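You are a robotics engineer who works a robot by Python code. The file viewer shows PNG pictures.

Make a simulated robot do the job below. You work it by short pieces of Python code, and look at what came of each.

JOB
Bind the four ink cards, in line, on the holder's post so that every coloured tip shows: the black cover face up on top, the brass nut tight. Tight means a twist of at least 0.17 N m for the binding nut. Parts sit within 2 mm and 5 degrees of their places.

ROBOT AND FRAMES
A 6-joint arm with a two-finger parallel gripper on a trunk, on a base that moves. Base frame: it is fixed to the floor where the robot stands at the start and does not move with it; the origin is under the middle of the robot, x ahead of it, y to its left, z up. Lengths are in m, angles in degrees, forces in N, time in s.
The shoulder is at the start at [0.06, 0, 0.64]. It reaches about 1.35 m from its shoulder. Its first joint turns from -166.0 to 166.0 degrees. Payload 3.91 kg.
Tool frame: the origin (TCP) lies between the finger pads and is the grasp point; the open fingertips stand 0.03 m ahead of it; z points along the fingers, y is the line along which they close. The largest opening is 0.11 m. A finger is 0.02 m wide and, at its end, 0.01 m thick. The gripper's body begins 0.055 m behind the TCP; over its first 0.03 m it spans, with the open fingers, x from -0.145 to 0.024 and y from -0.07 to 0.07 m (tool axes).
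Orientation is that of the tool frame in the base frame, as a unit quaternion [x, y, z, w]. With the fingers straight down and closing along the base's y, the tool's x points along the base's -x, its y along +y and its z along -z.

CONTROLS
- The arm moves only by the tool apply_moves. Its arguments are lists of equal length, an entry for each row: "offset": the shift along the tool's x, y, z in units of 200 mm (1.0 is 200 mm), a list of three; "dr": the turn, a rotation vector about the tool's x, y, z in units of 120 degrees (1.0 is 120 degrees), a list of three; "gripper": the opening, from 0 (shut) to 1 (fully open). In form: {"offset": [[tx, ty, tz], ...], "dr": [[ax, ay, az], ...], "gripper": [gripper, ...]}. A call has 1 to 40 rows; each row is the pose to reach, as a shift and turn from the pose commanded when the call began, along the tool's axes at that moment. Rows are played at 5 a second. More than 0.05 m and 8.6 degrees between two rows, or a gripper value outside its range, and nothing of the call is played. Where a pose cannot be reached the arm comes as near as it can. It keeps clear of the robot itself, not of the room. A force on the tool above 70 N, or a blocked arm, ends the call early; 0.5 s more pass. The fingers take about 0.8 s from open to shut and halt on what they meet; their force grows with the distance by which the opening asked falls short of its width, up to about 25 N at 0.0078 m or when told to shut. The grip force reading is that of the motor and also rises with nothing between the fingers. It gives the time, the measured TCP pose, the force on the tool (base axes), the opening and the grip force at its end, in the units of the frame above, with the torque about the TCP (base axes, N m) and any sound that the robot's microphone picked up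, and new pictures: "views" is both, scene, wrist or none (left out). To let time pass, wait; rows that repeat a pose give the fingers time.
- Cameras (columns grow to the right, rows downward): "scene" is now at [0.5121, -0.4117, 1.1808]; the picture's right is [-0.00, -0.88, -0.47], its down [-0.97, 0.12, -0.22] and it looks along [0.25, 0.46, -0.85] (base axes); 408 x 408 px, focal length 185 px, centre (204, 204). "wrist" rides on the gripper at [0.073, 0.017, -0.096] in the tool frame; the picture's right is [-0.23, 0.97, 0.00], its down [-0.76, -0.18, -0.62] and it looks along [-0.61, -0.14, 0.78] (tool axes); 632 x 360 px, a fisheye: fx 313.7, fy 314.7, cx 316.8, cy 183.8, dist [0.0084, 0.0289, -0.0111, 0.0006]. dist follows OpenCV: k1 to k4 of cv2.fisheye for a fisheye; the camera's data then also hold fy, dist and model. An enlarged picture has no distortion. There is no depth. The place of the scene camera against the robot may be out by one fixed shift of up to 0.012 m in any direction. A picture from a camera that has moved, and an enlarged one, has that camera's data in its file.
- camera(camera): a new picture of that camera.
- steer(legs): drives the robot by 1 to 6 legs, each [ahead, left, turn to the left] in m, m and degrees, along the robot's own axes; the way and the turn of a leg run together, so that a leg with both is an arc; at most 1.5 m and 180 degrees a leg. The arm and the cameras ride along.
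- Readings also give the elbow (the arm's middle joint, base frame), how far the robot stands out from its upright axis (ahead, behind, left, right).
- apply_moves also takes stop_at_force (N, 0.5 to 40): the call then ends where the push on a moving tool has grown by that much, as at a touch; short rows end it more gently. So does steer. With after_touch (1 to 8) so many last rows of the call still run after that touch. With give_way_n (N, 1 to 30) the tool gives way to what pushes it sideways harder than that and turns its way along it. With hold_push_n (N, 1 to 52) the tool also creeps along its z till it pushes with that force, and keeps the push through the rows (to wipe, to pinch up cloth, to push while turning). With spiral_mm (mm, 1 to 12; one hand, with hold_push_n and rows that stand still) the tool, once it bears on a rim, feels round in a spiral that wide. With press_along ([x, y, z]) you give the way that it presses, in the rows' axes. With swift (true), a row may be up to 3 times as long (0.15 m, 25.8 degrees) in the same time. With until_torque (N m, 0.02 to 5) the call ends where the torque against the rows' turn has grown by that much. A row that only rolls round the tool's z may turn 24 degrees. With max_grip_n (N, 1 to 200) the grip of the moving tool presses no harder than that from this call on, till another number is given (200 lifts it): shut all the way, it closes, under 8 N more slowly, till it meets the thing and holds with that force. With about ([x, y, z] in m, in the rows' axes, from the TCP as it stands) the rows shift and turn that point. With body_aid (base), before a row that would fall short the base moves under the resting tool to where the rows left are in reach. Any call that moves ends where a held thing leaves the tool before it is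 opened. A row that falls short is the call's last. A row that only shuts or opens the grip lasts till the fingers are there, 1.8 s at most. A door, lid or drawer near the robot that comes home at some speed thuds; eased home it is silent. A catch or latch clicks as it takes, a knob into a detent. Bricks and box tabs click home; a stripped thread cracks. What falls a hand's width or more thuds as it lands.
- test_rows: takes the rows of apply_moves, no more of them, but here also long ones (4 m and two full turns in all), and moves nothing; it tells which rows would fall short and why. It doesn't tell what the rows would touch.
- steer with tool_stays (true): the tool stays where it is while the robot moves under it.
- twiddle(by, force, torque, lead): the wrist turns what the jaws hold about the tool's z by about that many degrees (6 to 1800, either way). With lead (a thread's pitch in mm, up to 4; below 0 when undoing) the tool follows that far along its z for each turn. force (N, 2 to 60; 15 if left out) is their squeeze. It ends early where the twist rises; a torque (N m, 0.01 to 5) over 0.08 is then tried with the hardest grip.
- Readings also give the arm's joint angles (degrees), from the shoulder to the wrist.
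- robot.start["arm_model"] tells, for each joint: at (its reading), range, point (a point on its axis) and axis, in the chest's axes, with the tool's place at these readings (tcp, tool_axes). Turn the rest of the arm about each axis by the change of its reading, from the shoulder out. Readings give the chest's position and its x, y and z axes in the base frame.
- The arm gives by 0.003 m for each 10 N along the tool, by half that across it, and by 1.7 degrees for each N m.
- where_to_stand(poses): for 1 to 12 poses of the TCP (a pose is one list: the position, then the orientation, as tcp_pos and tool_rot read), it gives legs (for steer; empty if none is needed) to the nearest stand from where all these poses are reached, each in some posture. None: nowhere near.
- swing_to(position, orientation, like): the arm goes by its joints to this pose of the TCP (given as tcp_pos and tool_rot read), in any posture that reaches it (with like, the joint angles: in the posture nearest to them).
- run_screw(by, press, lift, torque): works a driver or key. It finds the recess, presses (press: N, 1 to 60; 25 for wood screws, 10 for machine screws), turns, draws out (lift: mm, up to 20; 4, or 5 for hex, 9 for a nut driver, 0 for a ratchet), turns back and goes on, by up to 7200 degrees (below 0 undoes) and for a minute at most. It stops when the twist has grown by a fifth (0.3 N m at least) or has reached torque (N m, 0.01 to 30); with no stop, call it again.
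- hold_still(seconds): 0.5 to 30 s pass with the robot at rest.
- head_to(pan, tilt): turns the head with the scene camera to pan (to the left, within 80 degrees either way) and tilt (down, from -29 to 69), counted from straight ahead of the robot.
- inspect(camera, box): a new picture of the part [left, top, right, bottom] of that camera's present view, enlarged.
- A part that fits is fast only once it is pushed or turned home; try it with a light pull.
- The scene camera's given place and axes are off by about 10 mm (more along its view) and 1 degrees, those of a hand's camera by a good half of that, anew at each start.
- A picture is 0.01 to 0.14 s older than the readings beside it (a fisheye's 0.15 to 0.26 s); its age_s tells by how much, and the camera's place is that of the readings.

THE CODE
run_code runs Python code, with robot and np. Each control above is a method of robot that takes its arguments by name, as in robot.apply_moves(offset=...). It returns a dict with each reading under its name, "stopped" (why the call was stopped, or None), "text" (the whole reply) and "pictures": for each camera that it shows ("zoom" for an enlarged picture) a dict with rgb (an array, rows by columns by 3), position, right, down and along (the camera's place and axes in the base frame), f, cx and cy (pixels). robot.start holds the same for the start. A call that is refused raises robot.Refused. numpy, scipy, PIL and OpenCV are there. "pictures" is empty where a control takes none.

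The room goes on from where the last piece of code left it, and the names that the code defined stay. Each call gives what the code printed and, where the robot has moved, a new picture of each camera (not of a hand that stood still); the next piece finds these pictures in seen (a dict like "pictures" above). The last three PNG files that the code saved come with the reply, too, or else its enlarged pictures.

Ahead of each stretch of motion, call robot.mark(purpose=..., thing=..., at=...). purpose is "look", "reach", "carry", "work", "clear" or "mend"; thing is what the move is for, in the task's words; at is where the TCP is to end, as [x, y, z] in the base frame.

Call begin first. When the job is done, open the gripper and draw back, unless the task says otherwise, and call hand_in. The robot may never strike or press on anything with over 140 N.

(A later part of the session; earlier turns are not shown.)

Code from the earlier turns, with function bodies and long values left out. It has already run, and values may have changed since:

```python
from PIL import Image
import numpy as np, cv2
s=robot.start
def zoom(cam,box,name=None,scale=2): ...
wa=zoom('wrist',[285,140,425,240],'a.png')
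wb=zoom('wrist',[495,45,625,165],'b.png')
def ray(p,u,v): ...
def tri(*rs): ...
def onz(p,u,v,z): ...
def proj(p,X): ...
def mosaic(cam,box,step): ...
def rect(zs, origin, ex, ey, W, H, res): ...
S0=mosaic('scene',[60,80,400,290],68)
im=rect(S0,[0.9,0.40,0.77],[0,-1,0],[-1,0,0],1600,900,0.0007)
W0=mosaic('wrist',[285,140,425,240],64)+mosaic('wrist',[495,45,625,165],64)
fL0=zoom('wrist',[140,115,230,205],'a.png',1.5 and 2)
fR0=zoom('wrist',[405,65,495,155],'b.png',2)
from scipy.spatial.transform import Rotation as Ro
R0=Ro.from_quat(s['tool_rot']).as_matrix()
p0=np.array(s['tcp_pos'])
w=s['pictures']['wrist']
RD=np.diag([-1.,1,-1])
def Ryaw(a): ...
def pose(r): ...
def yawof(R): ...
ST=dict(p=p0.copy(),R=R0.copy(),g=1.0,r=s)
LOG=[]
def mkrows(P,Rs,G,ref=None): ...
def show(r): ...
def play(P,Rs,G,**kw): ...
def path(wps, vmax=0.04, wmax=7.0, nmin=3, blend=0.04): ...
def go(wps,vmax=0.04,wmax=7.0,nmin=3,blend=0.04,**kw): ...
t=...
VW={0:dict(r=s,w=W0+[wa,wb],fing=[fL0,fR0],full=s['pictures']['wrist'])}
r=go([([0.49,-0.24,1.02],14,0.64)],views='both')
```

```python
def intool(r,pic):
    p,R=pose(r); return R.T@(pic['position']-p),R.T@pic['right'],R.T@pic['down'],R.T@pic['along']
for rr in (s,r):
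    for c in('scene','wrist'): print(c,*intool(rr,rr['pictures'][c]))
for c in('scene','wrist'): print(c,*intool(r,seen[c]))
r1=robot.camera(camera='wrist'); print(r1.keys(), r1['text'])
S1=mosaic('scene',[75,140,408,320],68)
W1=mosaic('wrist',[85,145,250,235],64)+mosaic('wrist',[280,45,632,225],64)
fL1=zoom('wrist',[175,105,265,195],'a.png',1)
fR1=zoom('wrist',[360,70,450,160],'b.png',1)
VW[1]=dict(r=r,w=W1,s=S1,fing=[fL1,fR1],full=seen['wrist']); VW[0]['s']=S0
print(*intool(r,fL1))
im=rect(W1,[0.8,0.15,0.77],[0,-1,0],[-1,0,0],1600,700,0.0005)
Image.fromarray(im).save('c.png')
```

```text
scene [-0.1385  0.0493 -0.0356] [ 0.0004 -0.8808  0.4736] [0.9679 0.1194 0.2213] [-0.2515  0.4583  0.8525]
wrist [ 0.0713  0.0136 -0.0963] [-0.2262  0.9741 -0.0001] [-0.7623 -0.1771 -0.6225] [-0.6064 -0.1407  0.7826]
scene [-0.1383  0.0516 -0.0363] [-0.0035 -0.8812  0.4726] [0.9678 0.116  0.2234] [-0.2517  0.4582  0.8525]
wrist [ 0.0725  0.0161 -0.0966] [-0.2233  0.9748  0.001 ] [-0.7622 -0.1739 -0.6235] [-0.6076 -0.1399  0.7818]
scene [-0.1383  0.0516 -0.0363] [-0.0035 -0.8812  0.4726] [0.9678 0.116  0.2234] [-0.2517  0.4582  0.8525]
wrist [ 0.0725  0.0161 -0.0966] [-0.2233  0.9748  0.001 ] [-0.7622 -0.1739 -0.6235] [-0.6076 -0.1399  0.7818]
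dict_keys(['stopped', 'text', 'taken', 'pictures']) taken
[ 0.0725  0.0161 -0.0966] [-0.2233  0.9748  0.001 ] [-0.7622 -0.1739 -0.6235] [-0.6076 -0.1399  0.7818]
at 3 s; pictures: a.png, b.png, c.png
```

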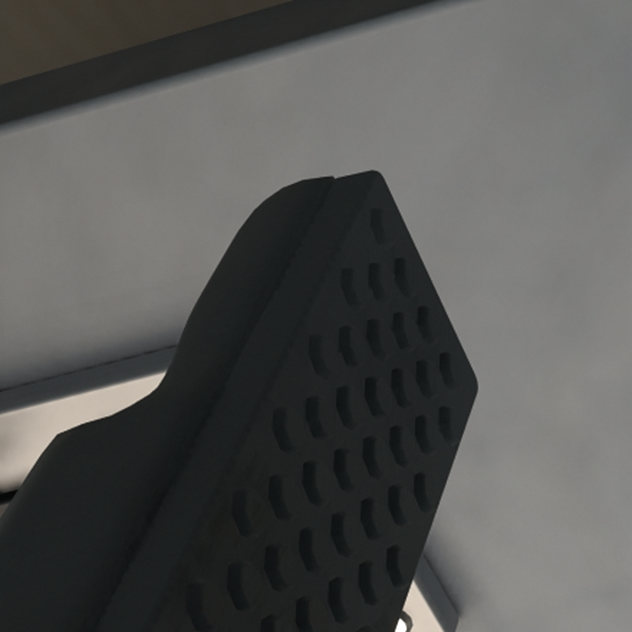

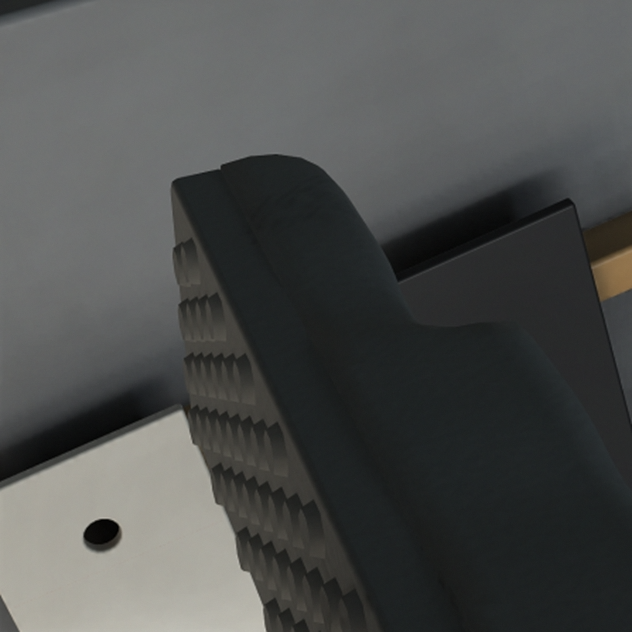

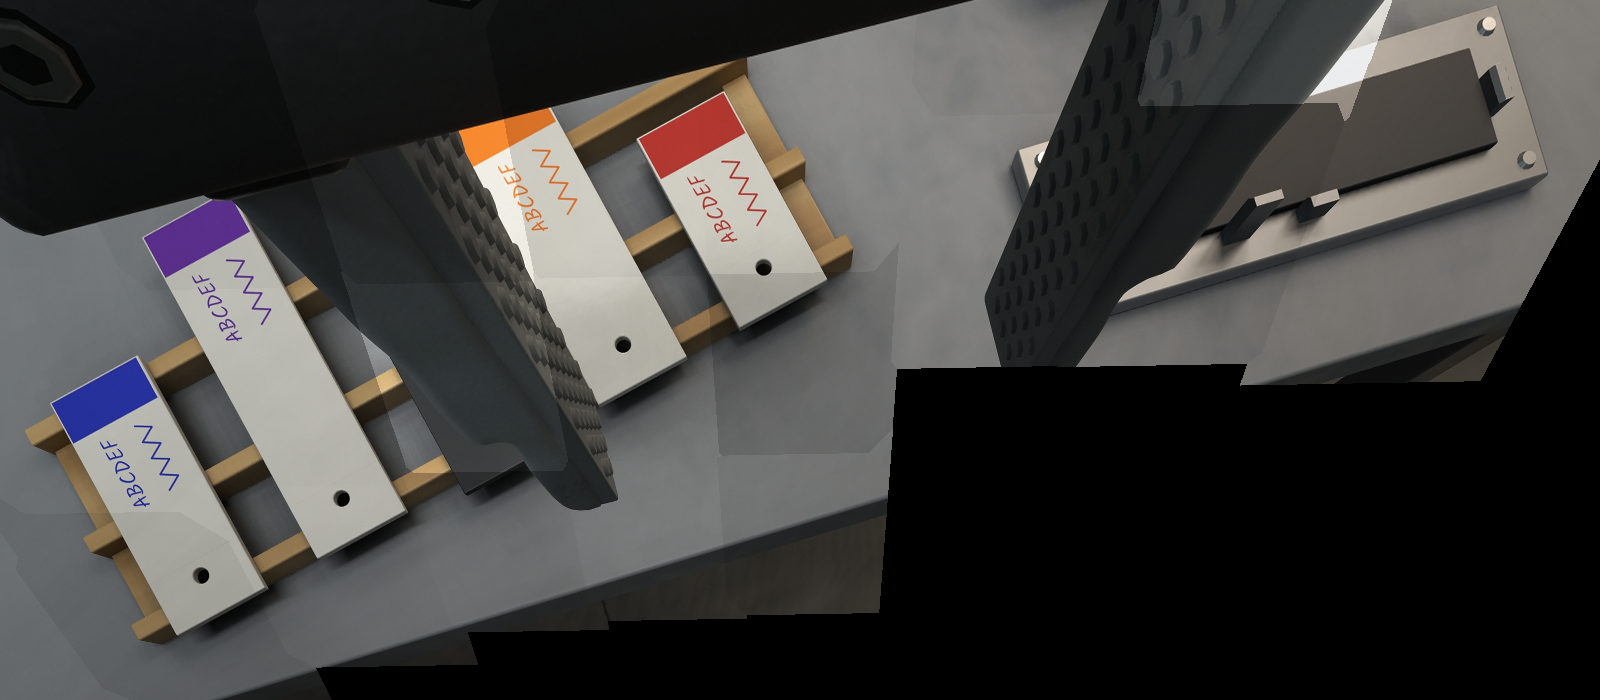

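```python
from scipy.optimize import least_squares
def camR(p):
    M=np.array([p['right'],p['down'],p['along']]).T
    U,_,Vt=np.linalg.svd(M); return U@Vt
CAL={'s':np.zeros(6),'w':np.zeros(6)}
def fix(p,c,cal=None,extra=None):
    e=(cal or CAL)[c]; Rc=camR(p); q=dict(p)
    pos=p['position']+Rc@e[:3]; R=Rc@Ro.from_rotvec(e[3:]).as_matrix()
    if extra is not None:
        c0,dv=extra; Q=Ro.from_rotvec(dv[3:]).as_matrix(); pos=c0+Q@(pos-c0)+dv[:3]; R=Q@R
    q.update(position=pos,right=R[:,0],down=R[:,1],along=R[:,2]); return q
def patch(zs,X,n,res,yaw=0):
    a=np.radians(yaw); ex=np.array([np.sin(a),-np.cos(a),0]); ey=np.array([-np.cos(a),-np.sin(a),0])
    sc=[]
    for p in zs:
        uv=proj(p,X);h=p['rgb'].shape[0]; sc.append(np.abs(uv/h-0.5).max()+(0.15 if p['f']<1400 and h>500 and False else 0))
    k=int(np.argmin(sc))
    return rect([zs[k]],np.array(X)-res*n*(ex+ey),ex,ey,2*n+1,2*n+1,res),ex,ey,sc[k]
def feat(im):
    g=im.astype(np.float32).min(axis=2); return cv2.GaussianBlur(g,(0,0),1.5)
def match(zsA,XA,zsB,XB,n=35,m=100,res=0.0002):
    A,ex,ey,sa=patch(zsA,XA,n,res);B,_,_,sb=patch(zsB,XB,n+m,res)
    if sb>0.5 or sa>0.5: return None,0
    c=cv2.matchTemplate(feat(B),feat(A),cv2.TM_CCOEFF_NORMED)
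    i,j=np.unravel_index(np.argmax(c),c.shape)
    if min(i,j)<1 or max(i,j)>2*m-1: return None,0
    di=(c[i-1,j]-c[i+1,j])/(2*(c[i-1,j]-2*c[i,j]+c[i+1,j])); dj=(c[i,j-1]-c[i,j+1])/(2*(c[i,j-1]-2*c[i,j]+c[i,j+1]))
    return np.array(XB)+res*((j+dj-m)*ex+(i+di-m)*ey),float(c[i,j])
def bearing(p,X):
    v=np.array([p['right'],p['down'],p['along']])@(X-p['position']); return v/np.linalg.norm(v)
def m0(u,v,z=0.77): return np.array([0.9-v*0.0007,0.4-u*0.0007,z])
F0={'bT':m0(415,470),'bZ':m0(438,455),'bA':m0(427,489),'pT':m0(484,350),'pZ':m0(508,338),'pA':m0(496,370),'oT':m0(707,272),'oZ':m0(730,258),'oA':m0(719,294),
    'rT':m0(842,283),'rZ':m0(867,268),'rA':m0(855,304),'kT':m0(652,388),'kA':m0(661,415),
    'bH':m0(472,547),'pH':m0(574,492),'oH':m0(780,384),'rH':m0(882,330),'kH':m0(682,447)}
OBS=[] # (view,cam,name,bearing,sigma)
for k,X in F0.items():
    row=[k]
    for vi,c in((0,'w'),(1,'s'),(1,'w')):
        Y,sc=match(S0,X,VW[vi][c],X,n=50 if k[1]!='H' else 35,m=150)
        row.append(None if Y is None else (np.round((Y-X)[:2]*1000,1).tolist(),round(sc,2)))
    print(row)
```

```text
['bT', ([-0.0, -10.8], 0.84), ([-22.2, -22.8], 0.8), ([-6.4, -20.6], 0.95)]
['bZ', ([-0.4, -9.8], 0.85), ([-21.5, -24.0], 0.78), ([-6.3, -20.2], 0.96)]
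['bA', ([0.6, -10.6], 0.89), ([-23.0, -23.2], 0.86), ([-6.1, -20.6], 0.95)]
['pT', ([-3.9, -7.4], 0.84), ([-20.0, -27.4], 1.0), ([29.6, -23.8], 1.0)]
['pZ', ([-12.0, -10.5], 0.86), ([-27.6, -15.1], 1.0), ([-6.8, -18.3], 0.96)]
['pA', ([23.5, 19.9], 0.51), ([19.8, 27.9], 1.0), ([23.8, 29.2], 0.83)]
['oT', None, ([-24.0, 12.8], 1.0), ([-5.3, -15.3], 0.91)]
['oZ', ([2.3, -29.4], 0.38), None, ([-5.2, -15.0], 0.99)]
['oA', None, ([-8.2, 21.2], 1.0), ([28.2, -27.8], 0.72)]
['rT', None, ([11.6, 27.0], 1.0), ([-3.7, -14.0], 0.96)]
['rZ', None, ([-14.3, -22.2], 0.3), ([-3.6, -13.6], 0.97)]
['rA', None, ([-17.2, -27.7], 1.0), ([8.4, -7.4], 0.51)]
['kT', ([-0.5, -0.9], 0.84), None, ([-19.0, -26.4], 0.32)]
['kA', ([0.1, -1.2], 0.9), ([-8.3, -28.8], 0.43), ([-0.1, 23.6], 0.35)]
['bH', ([3.0, -9.2], 0.97), ([26.2, -27.0], 1.0), ([-5.2, -20.3], 0.98)]
['pH', ([2.1, -4.6], 0.97), ([8.2, -24.2], 1.0), ([25.4, 25.6], 1.0)]
['oH', ([0.2, 3.7], 0.51), ([-10.9, 28.7], 0.53), ([-3.7, -15.2], 0.98)]
['rH', None, ([27.2, -12.8], 1.0), ([-3.1, -13.7], 0.99)]
['kH', ([1.0, -0.5], 0.83), ([-25.6, -29.4], 1.0), ([-27.8, 27.0], 0.27)]
at 3 s; pictures: none, as the robot has not moved
```

```python
Image.fromarray(rect(S1,[0.8,0.15,0.77],[0,-1,0],[-1,0,0],1600,700,0.0005)).save('a.png')
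Image.fromarray(rect(W0,[0.8,0.15,0.77],[0,-1,0],[-1,0,0],1600,700,0.0005)).save('b.png')
Image.fromarray(rect(S0,[0.8,0.15,0.77],[0,-1,0],[-1,0,0],1600,700,0.0005)).save('c.png')
```

```text
at 3 s; pictures: a.png, b.png, c.png
```

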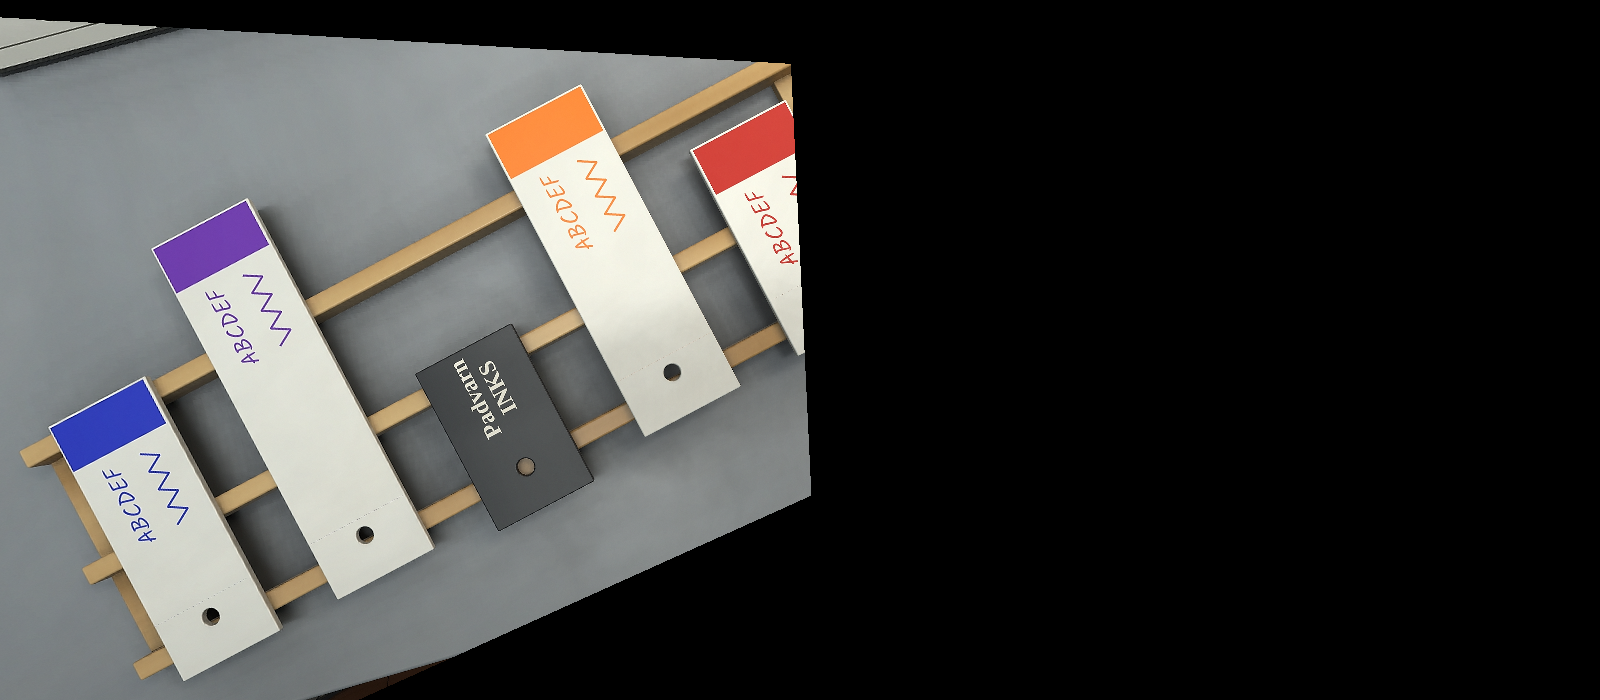

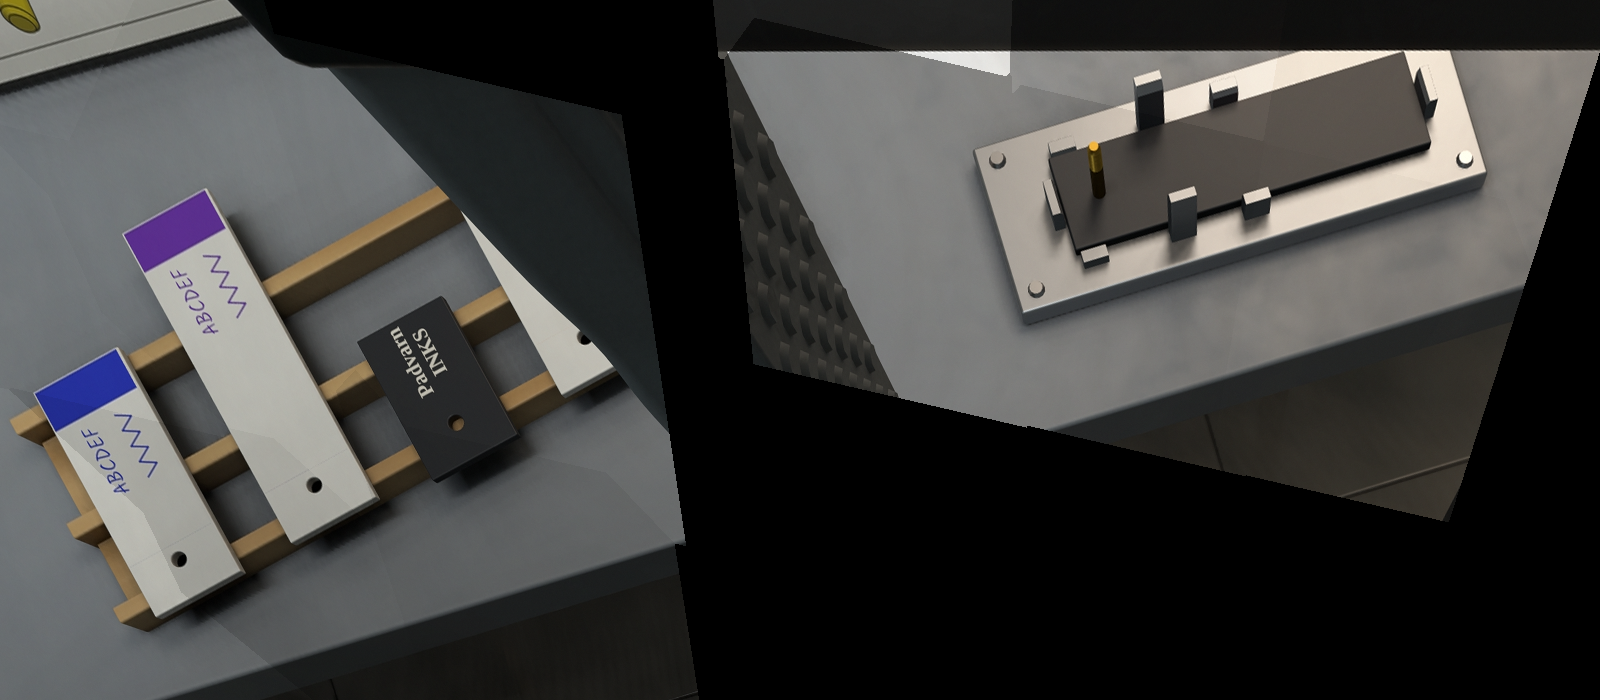

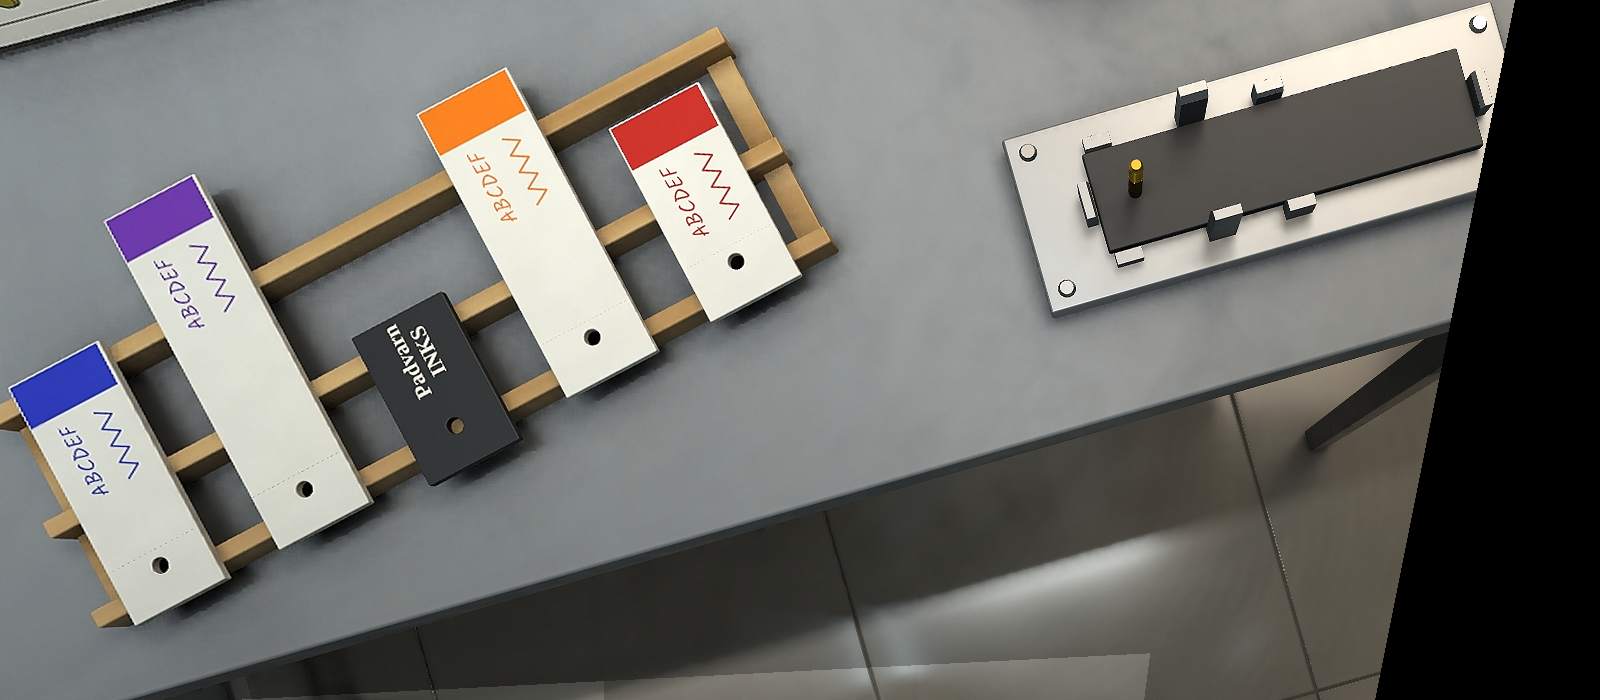

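```python
def m1(u,v): return np.array([0.8-v*0.0005,0.15-u*0.0005,0.77])
picks={
(0,'s'):dict(bH=(160,565),pH=(304,489),kH=(455,425),oH=(592,337),rH=(736,261),bL=(8,389),bR=(99,341),pL=(104,221),pR=(195,174),oL=(417,114),oR=(507,68),rL=(609,129),rR=(699,83),kL=(352,338),kR=(442,292),
  post=(1136,164),s1=(1027,151),s2=(1066,287),s3=(1479,22),c1=(1083,155),c2=(1110,249),c3=(1456,49),c4=(1482,144),P1=(1003,141),P2=(1052,312),P3=(1491,2)),
(0,'w'):dict(bH=(179,559),pH=(314,485),kH=(456,423),bL=(33,392),bR=(117,347),pL=(122,234),pR=(207,188),kL=(358,341),kR=(442,296),
  post=(1093,146),s1=(997,158),s2=(1036,288),s4=(1465,158),c1=(1049,156),c2=(1077,248),c3=(1404,52),c4=(1430,143),P1=(974,150),P2=(1023,313),P4=(1486,171)),
(1,'s'):dict(bH=(211,616),pH=(365,535),kH=(525,466),oH=(672,372),bL=(49,427),bR=(144,377),pL=(151,249),pR=(248,198),oL=(486,135),oR=(581,85),rL=(691,151),rR=(786,101),kL=(416,374),kR=(513,324)),
(1,'w'):dict(bH=(201,575),pH=(341,498),oH=(623,344),rH=(763,267),bL=(51,403),bR=(137,355),pL=(143,237),rL=(637,138),rR=(724,92),s3=(1489,24),s4=(1528,158),c3=(1469,48),c4=(1497,141),P1=(1018,150),P3=(1497,6),P4=(1548,172))}
def bearing(p,X):
    v=camR(p).T@(X-p['position']); return v/np.linalg.norm(v)
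def pixb(p,u,v):
    b=np.array([(u-p['cx'])/p['f'],(v-p['cy'])/p['f'],1]);return b/np.linalg.norm(b)
OBS=[];PT={}
for (vi,c),d in picks.items():
    for k,uv in d.items():
        OBS.append((vi,c,k,bearing(VW[vi][c][0],m1(*uv)),0.001)); PT.setdefault(k,m1(*uv))
# fingers: (bearing, sx, sy, width)
FOB=[(pixb(fL0,775/2,342/2),1,-1,0.11),(pixb(fL0,992/2,730/2),-1,-1,0.11),(pixb(fR0,149,192.5),1,1,0.11),(pixb(fR0,148.5,419),-1,1,0.11),
     (pixb(fL1,379,167),1,-1,0.0718),(pixb(fL1,480,387),-1,-1,0.0718),(pixb(fR1,171,180),1,1,0.0718)]
def mount(c):
    ps=[];Rs=[]
    for v in VW.values():
        if c in v:
            p,R=pose(v['r']);pic=v[c][0];ps.append(R.T@(pic['position']-p));Rs.append(R.T@camR(pic))
    R=Ro.from_matrix(Rs).mean().as_matrix()
    return dict(position=np.mean(ps,0),right=R[:,0],down=R[:,1],along=R[:,2])
DV={};FG=np.array([0.01,0.03,0.])
def BA(sv=(0.0005,0.001),verbose=True,planes=True):
    global FG
    names=sorted({o[2] for o in OBS});vs=sorted({o[0] for o in OBS})
    ni={n:i for i,n in enumerate(names)};vi_={v:i for i,v in enumerate(vs)}
    x0=np.r_[CAL['s'],CAL['w'],FG,np.concatenate([DV.get(v,np.zeros(6)) for v in vs]),np.concatenate([PT[n] for n in names])]
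    Mw=mount('w')
    groups={}
    for o in OBS: groups.setdefault(o[:2],[]).append(o)
    G=[(k,np.array([ni[o[2]] for o in g]),np.array([o[3] for o in g]),np.array([o[4] for o in g])) for k,g in groups.items()]
    cardi=[ni[n] for n in names if len(n)==2 and n[0] in 'bpork' and n[1].isupper()]
    def res(x,parts=False):
        cal={'s':x[:6],'w':x[6:12]};fg=x[12:15];dv=x[15:15+6*len(vs)].reshape(-1,6);P=x[15+6*len(vs):].reshape(-1,3)
        out=[];info={}
        for (v,c),idx,B,sg in G:
            q=fix(VW[v][c][0],c,cal,(np.array(VW[v]['r']['tcp_pos']),dv[vi_[v]]))
            V=(P[idx]-q['position'])@np.array([q['right'],q['down'],q['along']]).T;V/=np.linalg.norm(V,axis=1)[:,None]
            e=(V-B)/sg[:,None];out.append(e.ravel());info[(v,c)]={names[i]:round(float(np.linalg.norm(ee)),1) for i,ee in zip(idx,e)}
        q=fix(Mw,'w',cal);fe=[]
        for b,sx,sy,w in FOB:
            fe.append((bearing(q,np.array([sx*fg[0],sy*(w/2+fg[2]),fg[1]]))-b)/0.003)
        out+=fe;info['f']=np.linalg.norm(fe,axis=1)
        out+=[x[:3]/0.012,x[3:6]/0.02,x[6:9]/0.006,x[9:12]/0.011,(fg-[0.01,0.03,0])/[0.002,0.002,0.001],(dv[:,:3]/sv[0]).ravel(),(dv[:,3:]/sv[1]).ravel()]
        if planes: out.append((P[cardi,2]-P[cardi,2].mean())/0.0007)
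        return info if parts else np.concatenate(out)
    o=least_squares(res,x0,x_scale=0.001,loss='soft_l1',f_scale=2)
    x=o.x;CAL['s']=x[:6];CAL['w']=x[6:12];FG=x[12:15]
    for v in vs: DV[v]=x[15+6*vi_[v]:21+6*vi_[v]]
    sd=np.sqrt(np.diag(np.linalg.pinv(o.jac.T@o.jac)))
    for n in names: PT[n]=x[15+6*len(vs):].reshape(-1,3)[ni[n]]
    print('cost',o.cost,'\ns',CAL['s'],sd[:6],'\nw',CAL['w'],sd[6:12],'\nfg',FG)
    for v in vs: print('dv',v,DV[v])
    if verbose:
        for k,v in res(x,True).items(): print(k,v)
        for n in names: print(n,PT[n],sd[15+6*len(vs):].reshape(-1,3)[ni[n]])
BA()
```

```text
cost 8.163139813559066 
s [-0.01    0.0067  0.016  -0.012   0.0008 -0.0108] [0.0014 0.0013 0.0024 0.003  0.0024 0.0035] 
w [ 0.0052  0.0054  0.0033  0.0017  0.0025 -0.0002] [0.0004 0.0013 0.0024 0.0033 0.0027 0.0023] 
fg [0.0098 0.0298 0.0008]
dv 0 [-0.0002  0.0001 -0.     -0.0001  0.0002  0.0003]
dv 1 [ 0.0002 -0.0001  0.      0.     -0.0001 -0.0001]
(0, 's') {'bH': 0.3, 'pH': 0.3, 'kH': 0.2, 'oH': 0.3, 'rH': 0.3, 'bL': 0.8, 'bR': 0.7, 'pL': 0.2, 'pR': 0.4, 'oL': 0.3, 'oR': 0.4, 'rL': 0.3, 'rR': 0.4, 'kL': 0.3, 'kR': 0.4, 'post': 0.2, 's1': 0.3, 's2': 0.3, 's3': 0.3, 'c1': 0.2, 'c2': 0.4, 'c3': 0.2, 'c4': 0.1, 'P1': 0.2, 'P2': 0.2, 'P3': 0.1}
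(0, 'w') {'bH': 0.1, 'pH': 0.1, 'kH': 0.4, 'bL': 0.7, 'bR': 0.3, 'pL': 0.4, 'pR': 0.4, 'kL': 0.3, 'kR': 0.5, 'post': 0.3, 's1': 0.4, 's2': 0.4, 's4': 0.0, 'c1': 0.4, 'c2': 0.5, 'c3': 0.0, 'c4': 0.5, 'P1': 0.3, 'P2': 0.3, 'P4': 0.2}
(1, 's') {'bH': 0.1, 'pH': 0.3, 'kH': 0.1, 'oH': 0.1, 'bL': 0.4, 'bR': 0.2, 'pL': 0.3, 'pR': 0.2, 'oL': 0.2, 'oR': 0.2, 'rL': 0.4, 'rR': 0.4, 'kL': 0.3, 'kR': 0.4}
(1, 'w') {'bH': 0.1, 'pH': 0.3, 'oH': 0.2, 'rH': 0.3, 'bL': 0.3, 'bR': 0.2, 'pL': 0.5, 'rL': 0.5, 'rR': 0.9, 's3': 0.3, 's4': 0.0, 'c3': 0.2, 'c4': 0.4, 'P1': 0.1, 'P3': 0.1, 'P4': 0.2}
f [0.3171 0.2042 0.2259 0.4571 0.3163 0.3514 0.2785]
P1 [ 0.6976 -0.3402  0.8079] [0.002  0.0011 0.0031]
P2 [ 0.6231 -0.3628  0.8073] [0.0019 0.001  0.0036]
P3 [ 0.763  -0.5544  0.8066] [0.0028 0.0017 0.0036]
P4 [ 0.6876 -0.5758  0.8082] [0.0024 0.0014 0.0033]
bH [0.5057 0.0183 0.8154] [0.0016 0.0015 0.003 ]
bL [0.5808 0.084  0.8153] [0.0018 0.0019 0.003 ]
bR [0.6016 0.0462 0.8153] [0.0018 0.0017 0.003 ]
c1 [ 0.6884 -0.3759  0.8151] [0.0023 0.0011 0.0038]
c2 [ 0.6496 -0.3881  0.8116] [0.0021 0.001  0.0037]
c3 [ 0.7391 -0.5373  0.8115] [0.0024 0.0013 0.0033]
c4 [ 0.6978 -0.5493  0.8118] [0.0023 0.0013 0.0032]
kH [ 0.5678 -0.1072  0.8151] [0.0016 0.0011 0.003 ]
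kL [ 0.6044 -0.0629  0.8154] [0.0017 0.0013 0.003 ]
kR [ 0.6249 -0.1015  0.8155] [0.0017 0.0012 0.003 ]
oH [ 0.6066 -0.1659  0.8154] [0.0016 0.001  0.003 ]
oL [ 0.7008 -0.0897  0.8153] [0.0019 0.0014 0.0031]
oR [ 0.7216 -0.1276  0.8151] [0.002  0.0013 0.0031]
pH [ 0.5392 -0.0432  0.8155] [0.0016 0.0013 0.003 ]
pL [0.6529 0.0438 0.8154] [0.0019 0.0018 0.0031]
pR [0.6739 0.0055 0.8152] [0.0019 0.0017 0.0031]
post [ 0.6749 -0.3984  0.8354] [0.0022 0.001  0.0036]
rH [ 0.6403 -0.2269  0.8151] [0.0017 0.001  0.003 ]
rL [ 0.6957 -0.1721  0.8156] [0.0019 0.0012 0.003 ]
rR [ 0.7164 -0.2101  0.8153] [0.0019 0.0012 0.003 ]
s1 [ 0.6927 -0.351   0.8093] [0.0024 0.0011 0.0039]
s2 [ 0.6339 -0.3689  0.8082] [0.002  0.001  0.0036]
s3 [ 0.7522 -0.5482  0.8093] [0.0027 0.0016 0.0035]
s4 [ 0.6929 -0.5659  0.8091] [0.0024 0.0014 0.0033]
at 3 s; pictures: none, as the robot has not moved
```

```python
def FX(vi,c,zs=None):
    ex=(np.array(VW[vi]['r']['tcp_pos']),DV.get(vi,np.zeros(6)))
    return [fix(p,c,None,ex) for p in (zs or VW[vi][c])]
from PIL import ImageDraw
def U(a): a=np.radians(a); return np.array([np.cos(a),np.sin(a),0])
def fview(zs,O,yaw,z,a0,a1,b,res,grid=10,name=None,gam=1.0):
    ex=U(yaw);ey=U(yaw-90);O=np.array([O[0],O[1],z])
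    W=int(round((a1-a0)/res));H=int(round(2*b/res))
    im=rect(zs,O+a0*ex-b*ey,ex,ey,W,H,res)
    im=Image.fromarray((255*(im/255.)**gam).astype(np.uint8));d=ImageDraw.Draw(im)
    if grid:
        for m in range(-300,300,grid):
            u=(m/1000-a0)/res; v=(m/1000+b)/res
            if 0<=u<W: d.line([u,0,u,8],fill=(255,0,0)); d.text((u+2,8),str(m),fill=(255,0,0))
            if 0<=v<H: d.line([0,v,8,v],fill=(255,0,0)); d.text((10,v-4),str(m),fill=(255,0,0))
            for m2 in range(-300,300,grid):
                v2=(m2/1000+b)/res
                if 0<=u<W and 0<=v2<H: d.ellipse([u-1,v2-1,u+1,v2+1],fill=(255,0,0))
    if name: im.save(name)
    return im
def vstack(ims,name):
    W=max(i.width for i in ims);o=Image.new('RGB',(W,sum(i.height for i in ims)));y=0
    for i in ims:o.paste(i,(0,y));y+=i.height
    o.save(name)
vstack([fview(FX(0,c),PT['post'],-73,0.8115,-0.04,0.11,0.04,0.0001) for c in 'sw'],'a.png')
vstack([fview(FX(1,c),PT['pH'],28.65,0.8153,-0.04,0.11,0.04,0.0001) for c in 'sw'],'b.png')
```

```text
at 3 s; pictures: a.png, b.png
```

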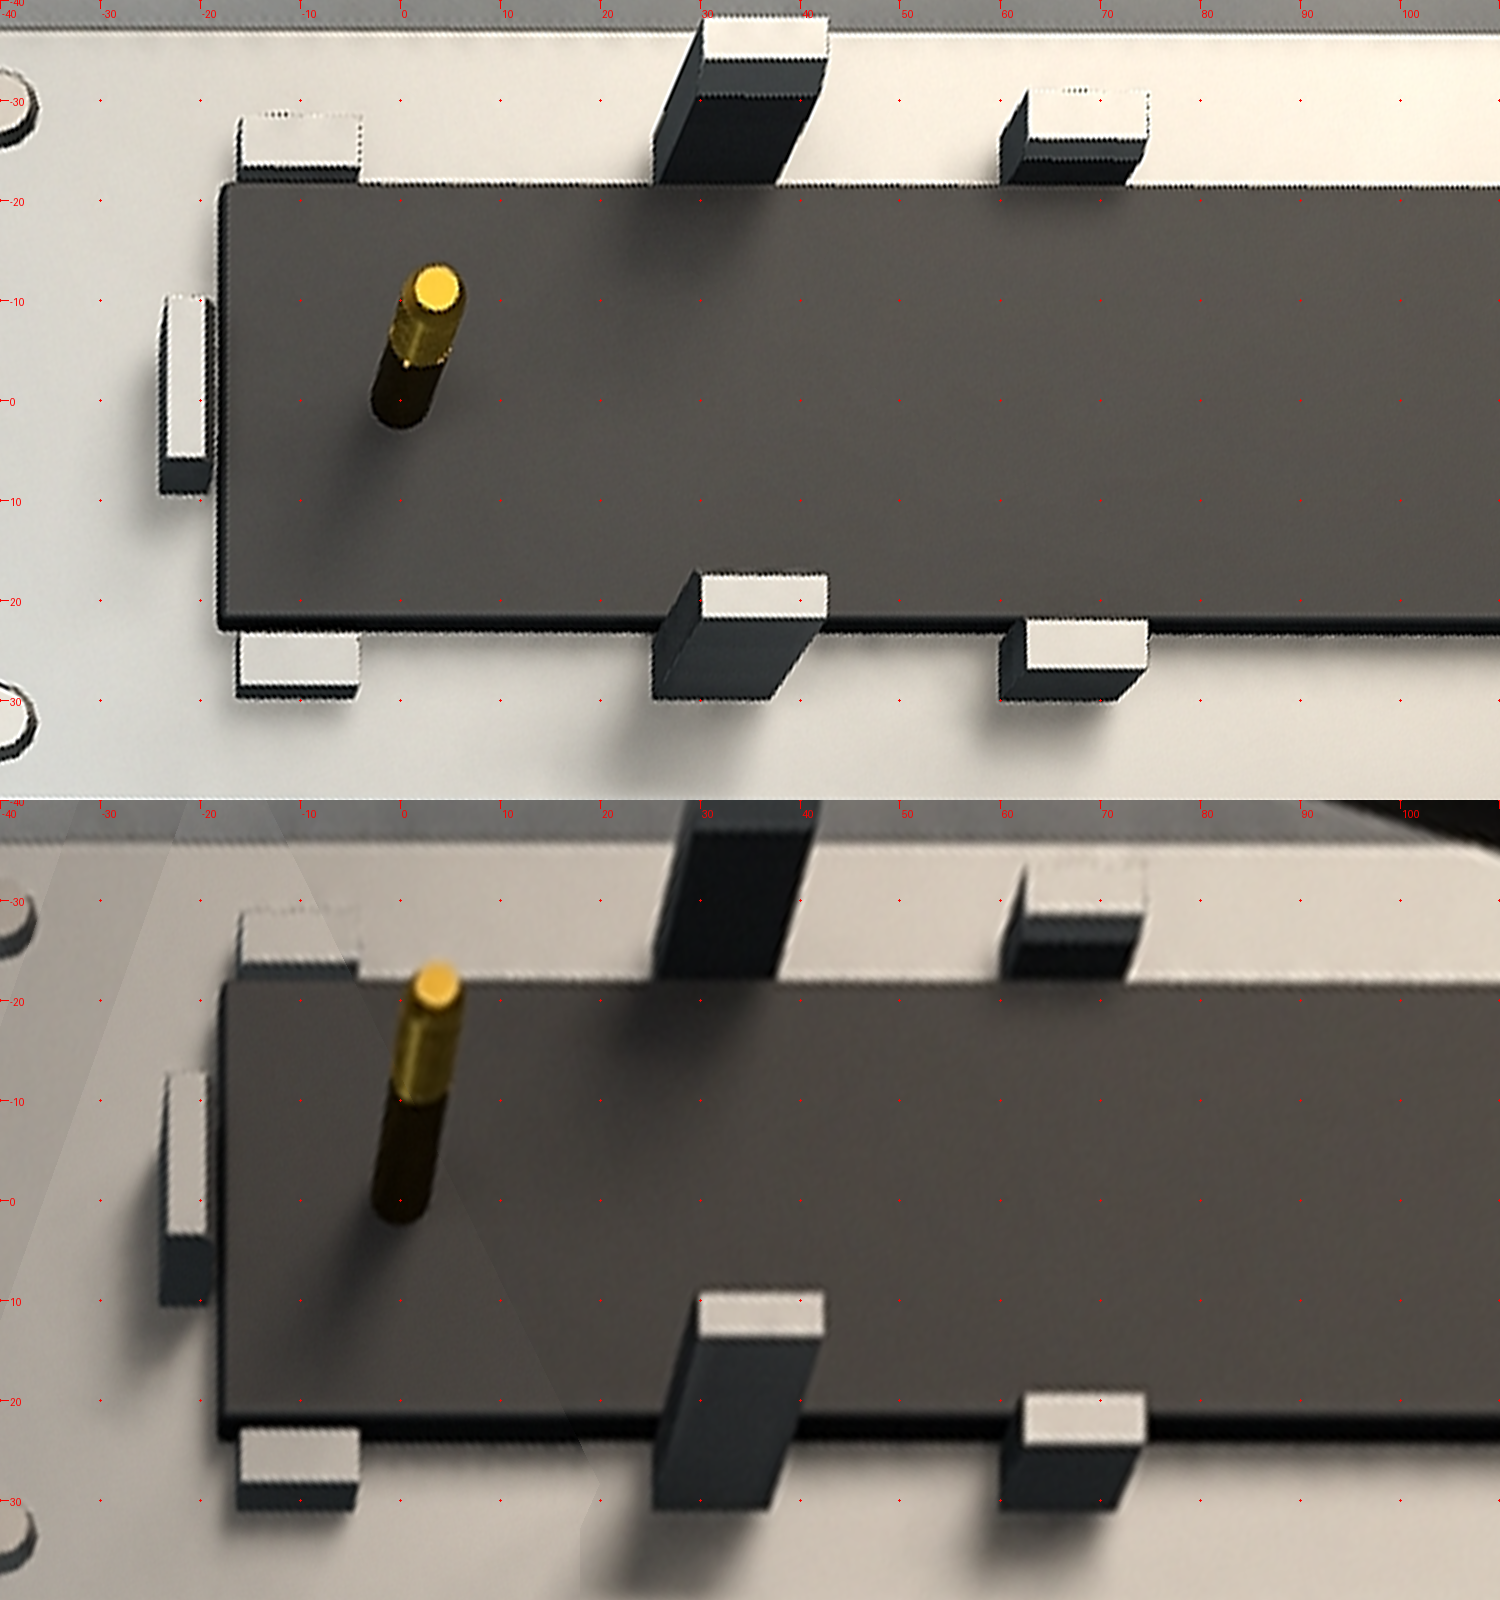

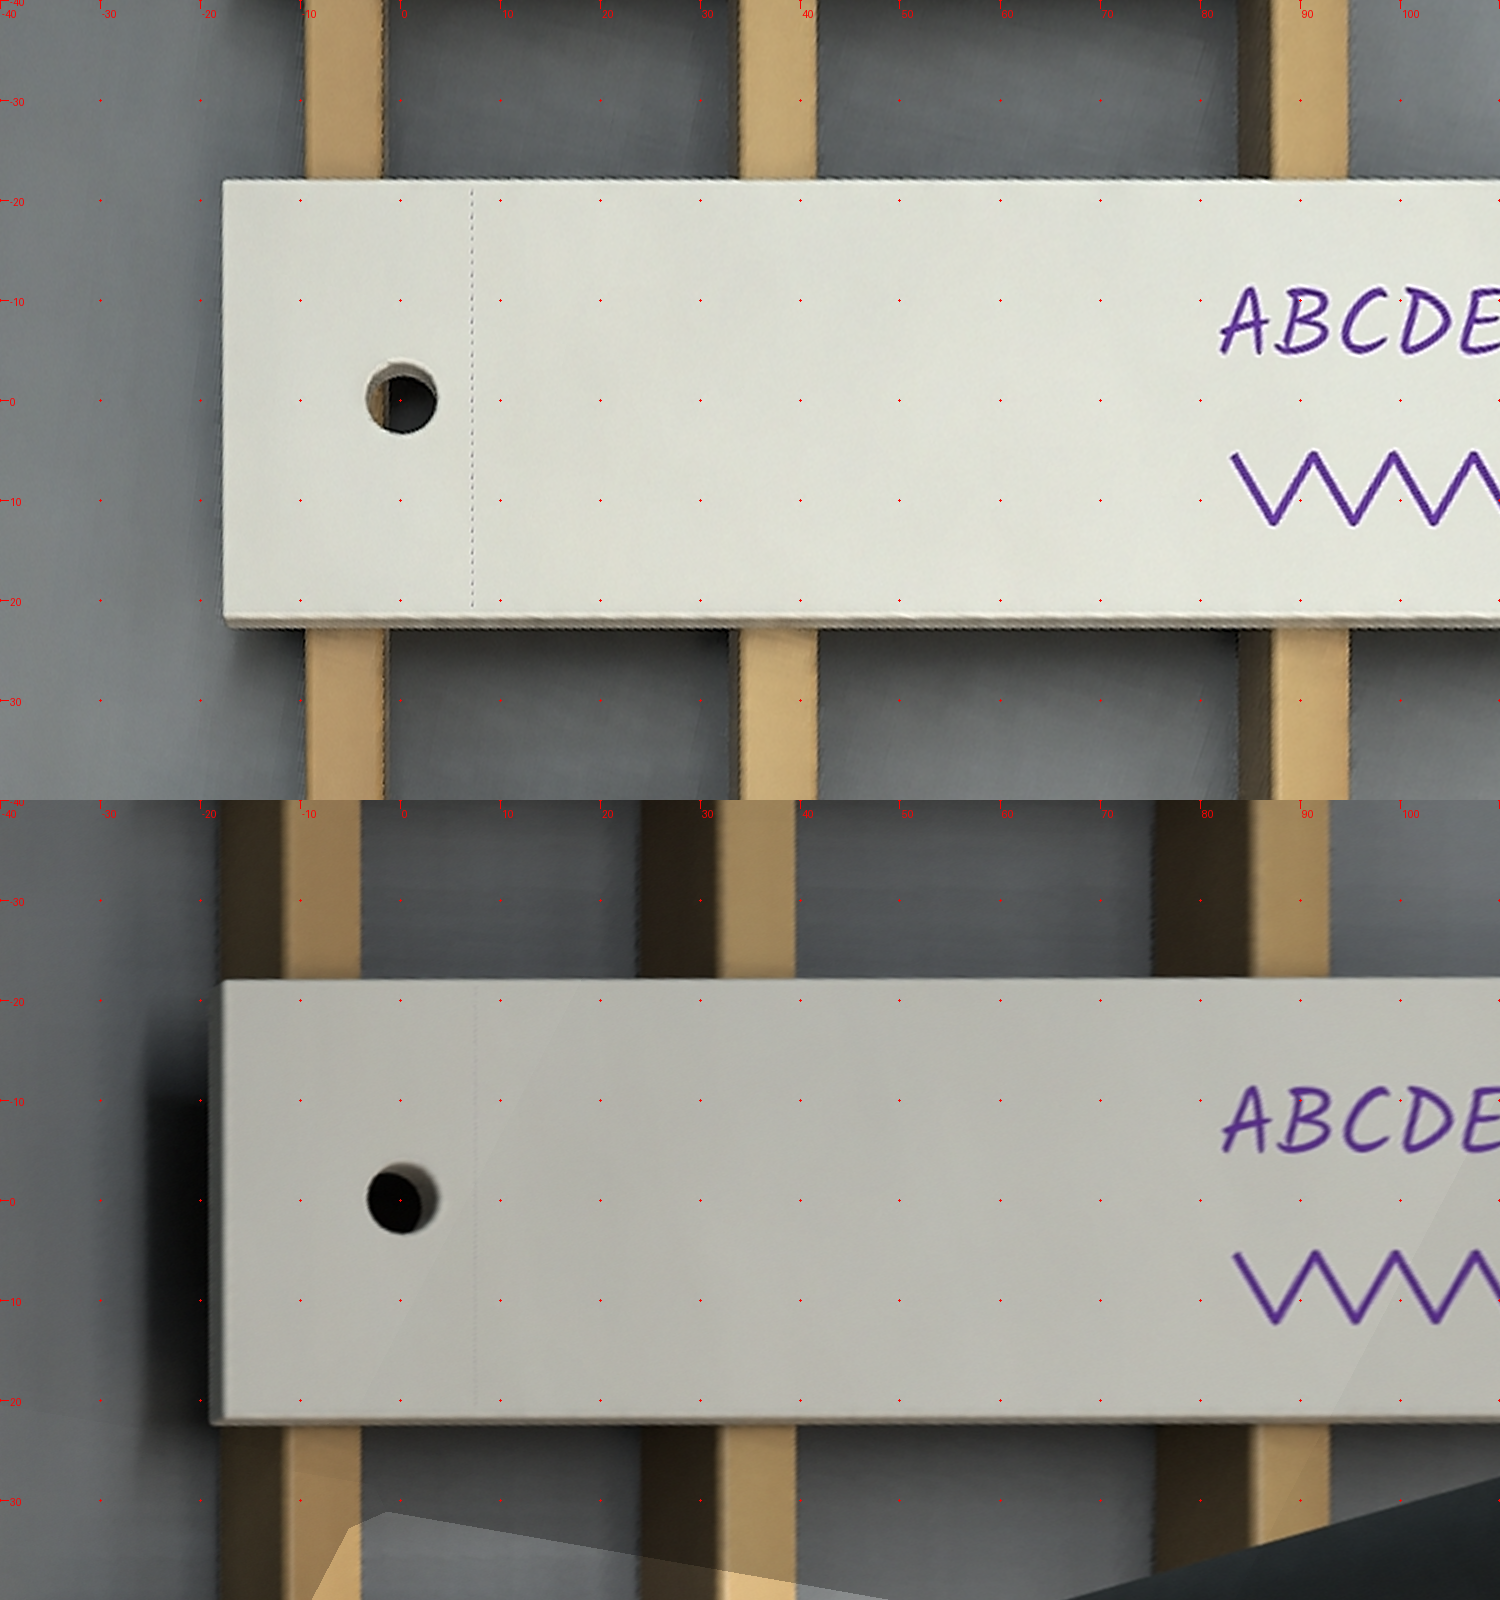

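```python
VW[0]['sfull']=s['pictures']['scene'];VW[1]['sfull']=seen['scene']
a=FX(0,'s',[VW[0]['sfull']])[0];b=FX(1,'s',[VW[1]['sfull']])[0]
Q=[]
for ua,ub in(((113.5,180),(161.5,152)),((144,125),(254,47)),((116,157),(169,104)),((89,266),(94.5,282))):
    X,e=tri(ray(a,*ua),ray(b,*ub));print(X,e);Q.append(X)
Br=onz(a,235,107,Q[0][2]);print(Br)
n=np.cross(Br-Q[0],Q[1]-Q[0]);n/=np.linalg.norm(n);print(n)
for k in 'pobrk':
    p=PT[k+'H']+0.0125*U(28.65)+[0,0,0.025]
    print(k,[round(float(n@(p+Ryaw(28.65)@np.array([-0.145,y,z])-Q[0])),3) for y,z in((-0.07,-0.055),(0,-0.03),(0.07,-0.03))])
```

```text
[0.6954 0.054  0.865 ] [np.float64(0.0014972488827504158), np.float64(0.001497248882750498)]
[ 0.8208 -0.0591  0.8774] [np.float64(0.0006137526699442365), np.float64(0.0006137526699442122)]
[0.7671 0.0578 0.8679] [np.float64(0.004136238866346338), np.float64(0.004136238866346163)]
[0.4572 0.1964 0.8096] [np.float64(0.00039754934041306094), np.float64(0.0003975493404130462)]
[ 0.7885 -0.2993  0.865 ]
[-0.1292 -0.0341  0.991 ]
p [0.031, 0.009, 0.011]
o [0.026, 0.004, 0.006]
b [0.033, 0.011, 0.013]
r [0.024, 0.001, 0.004]
k [0.029, 0.007, 0.009]
at 3 s; pictures: none, as the robot has not moved
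```

```python
Image.fromarray(a['rgb']).resize((1224,1224),Image.LANCZOS).save('a.png')
Image.fromarray(b['rgb']).resize((1224,1224),Image.LANCZOS).save('b.png')
```

```text
at 3 s; pictures: a.png, b.png
```

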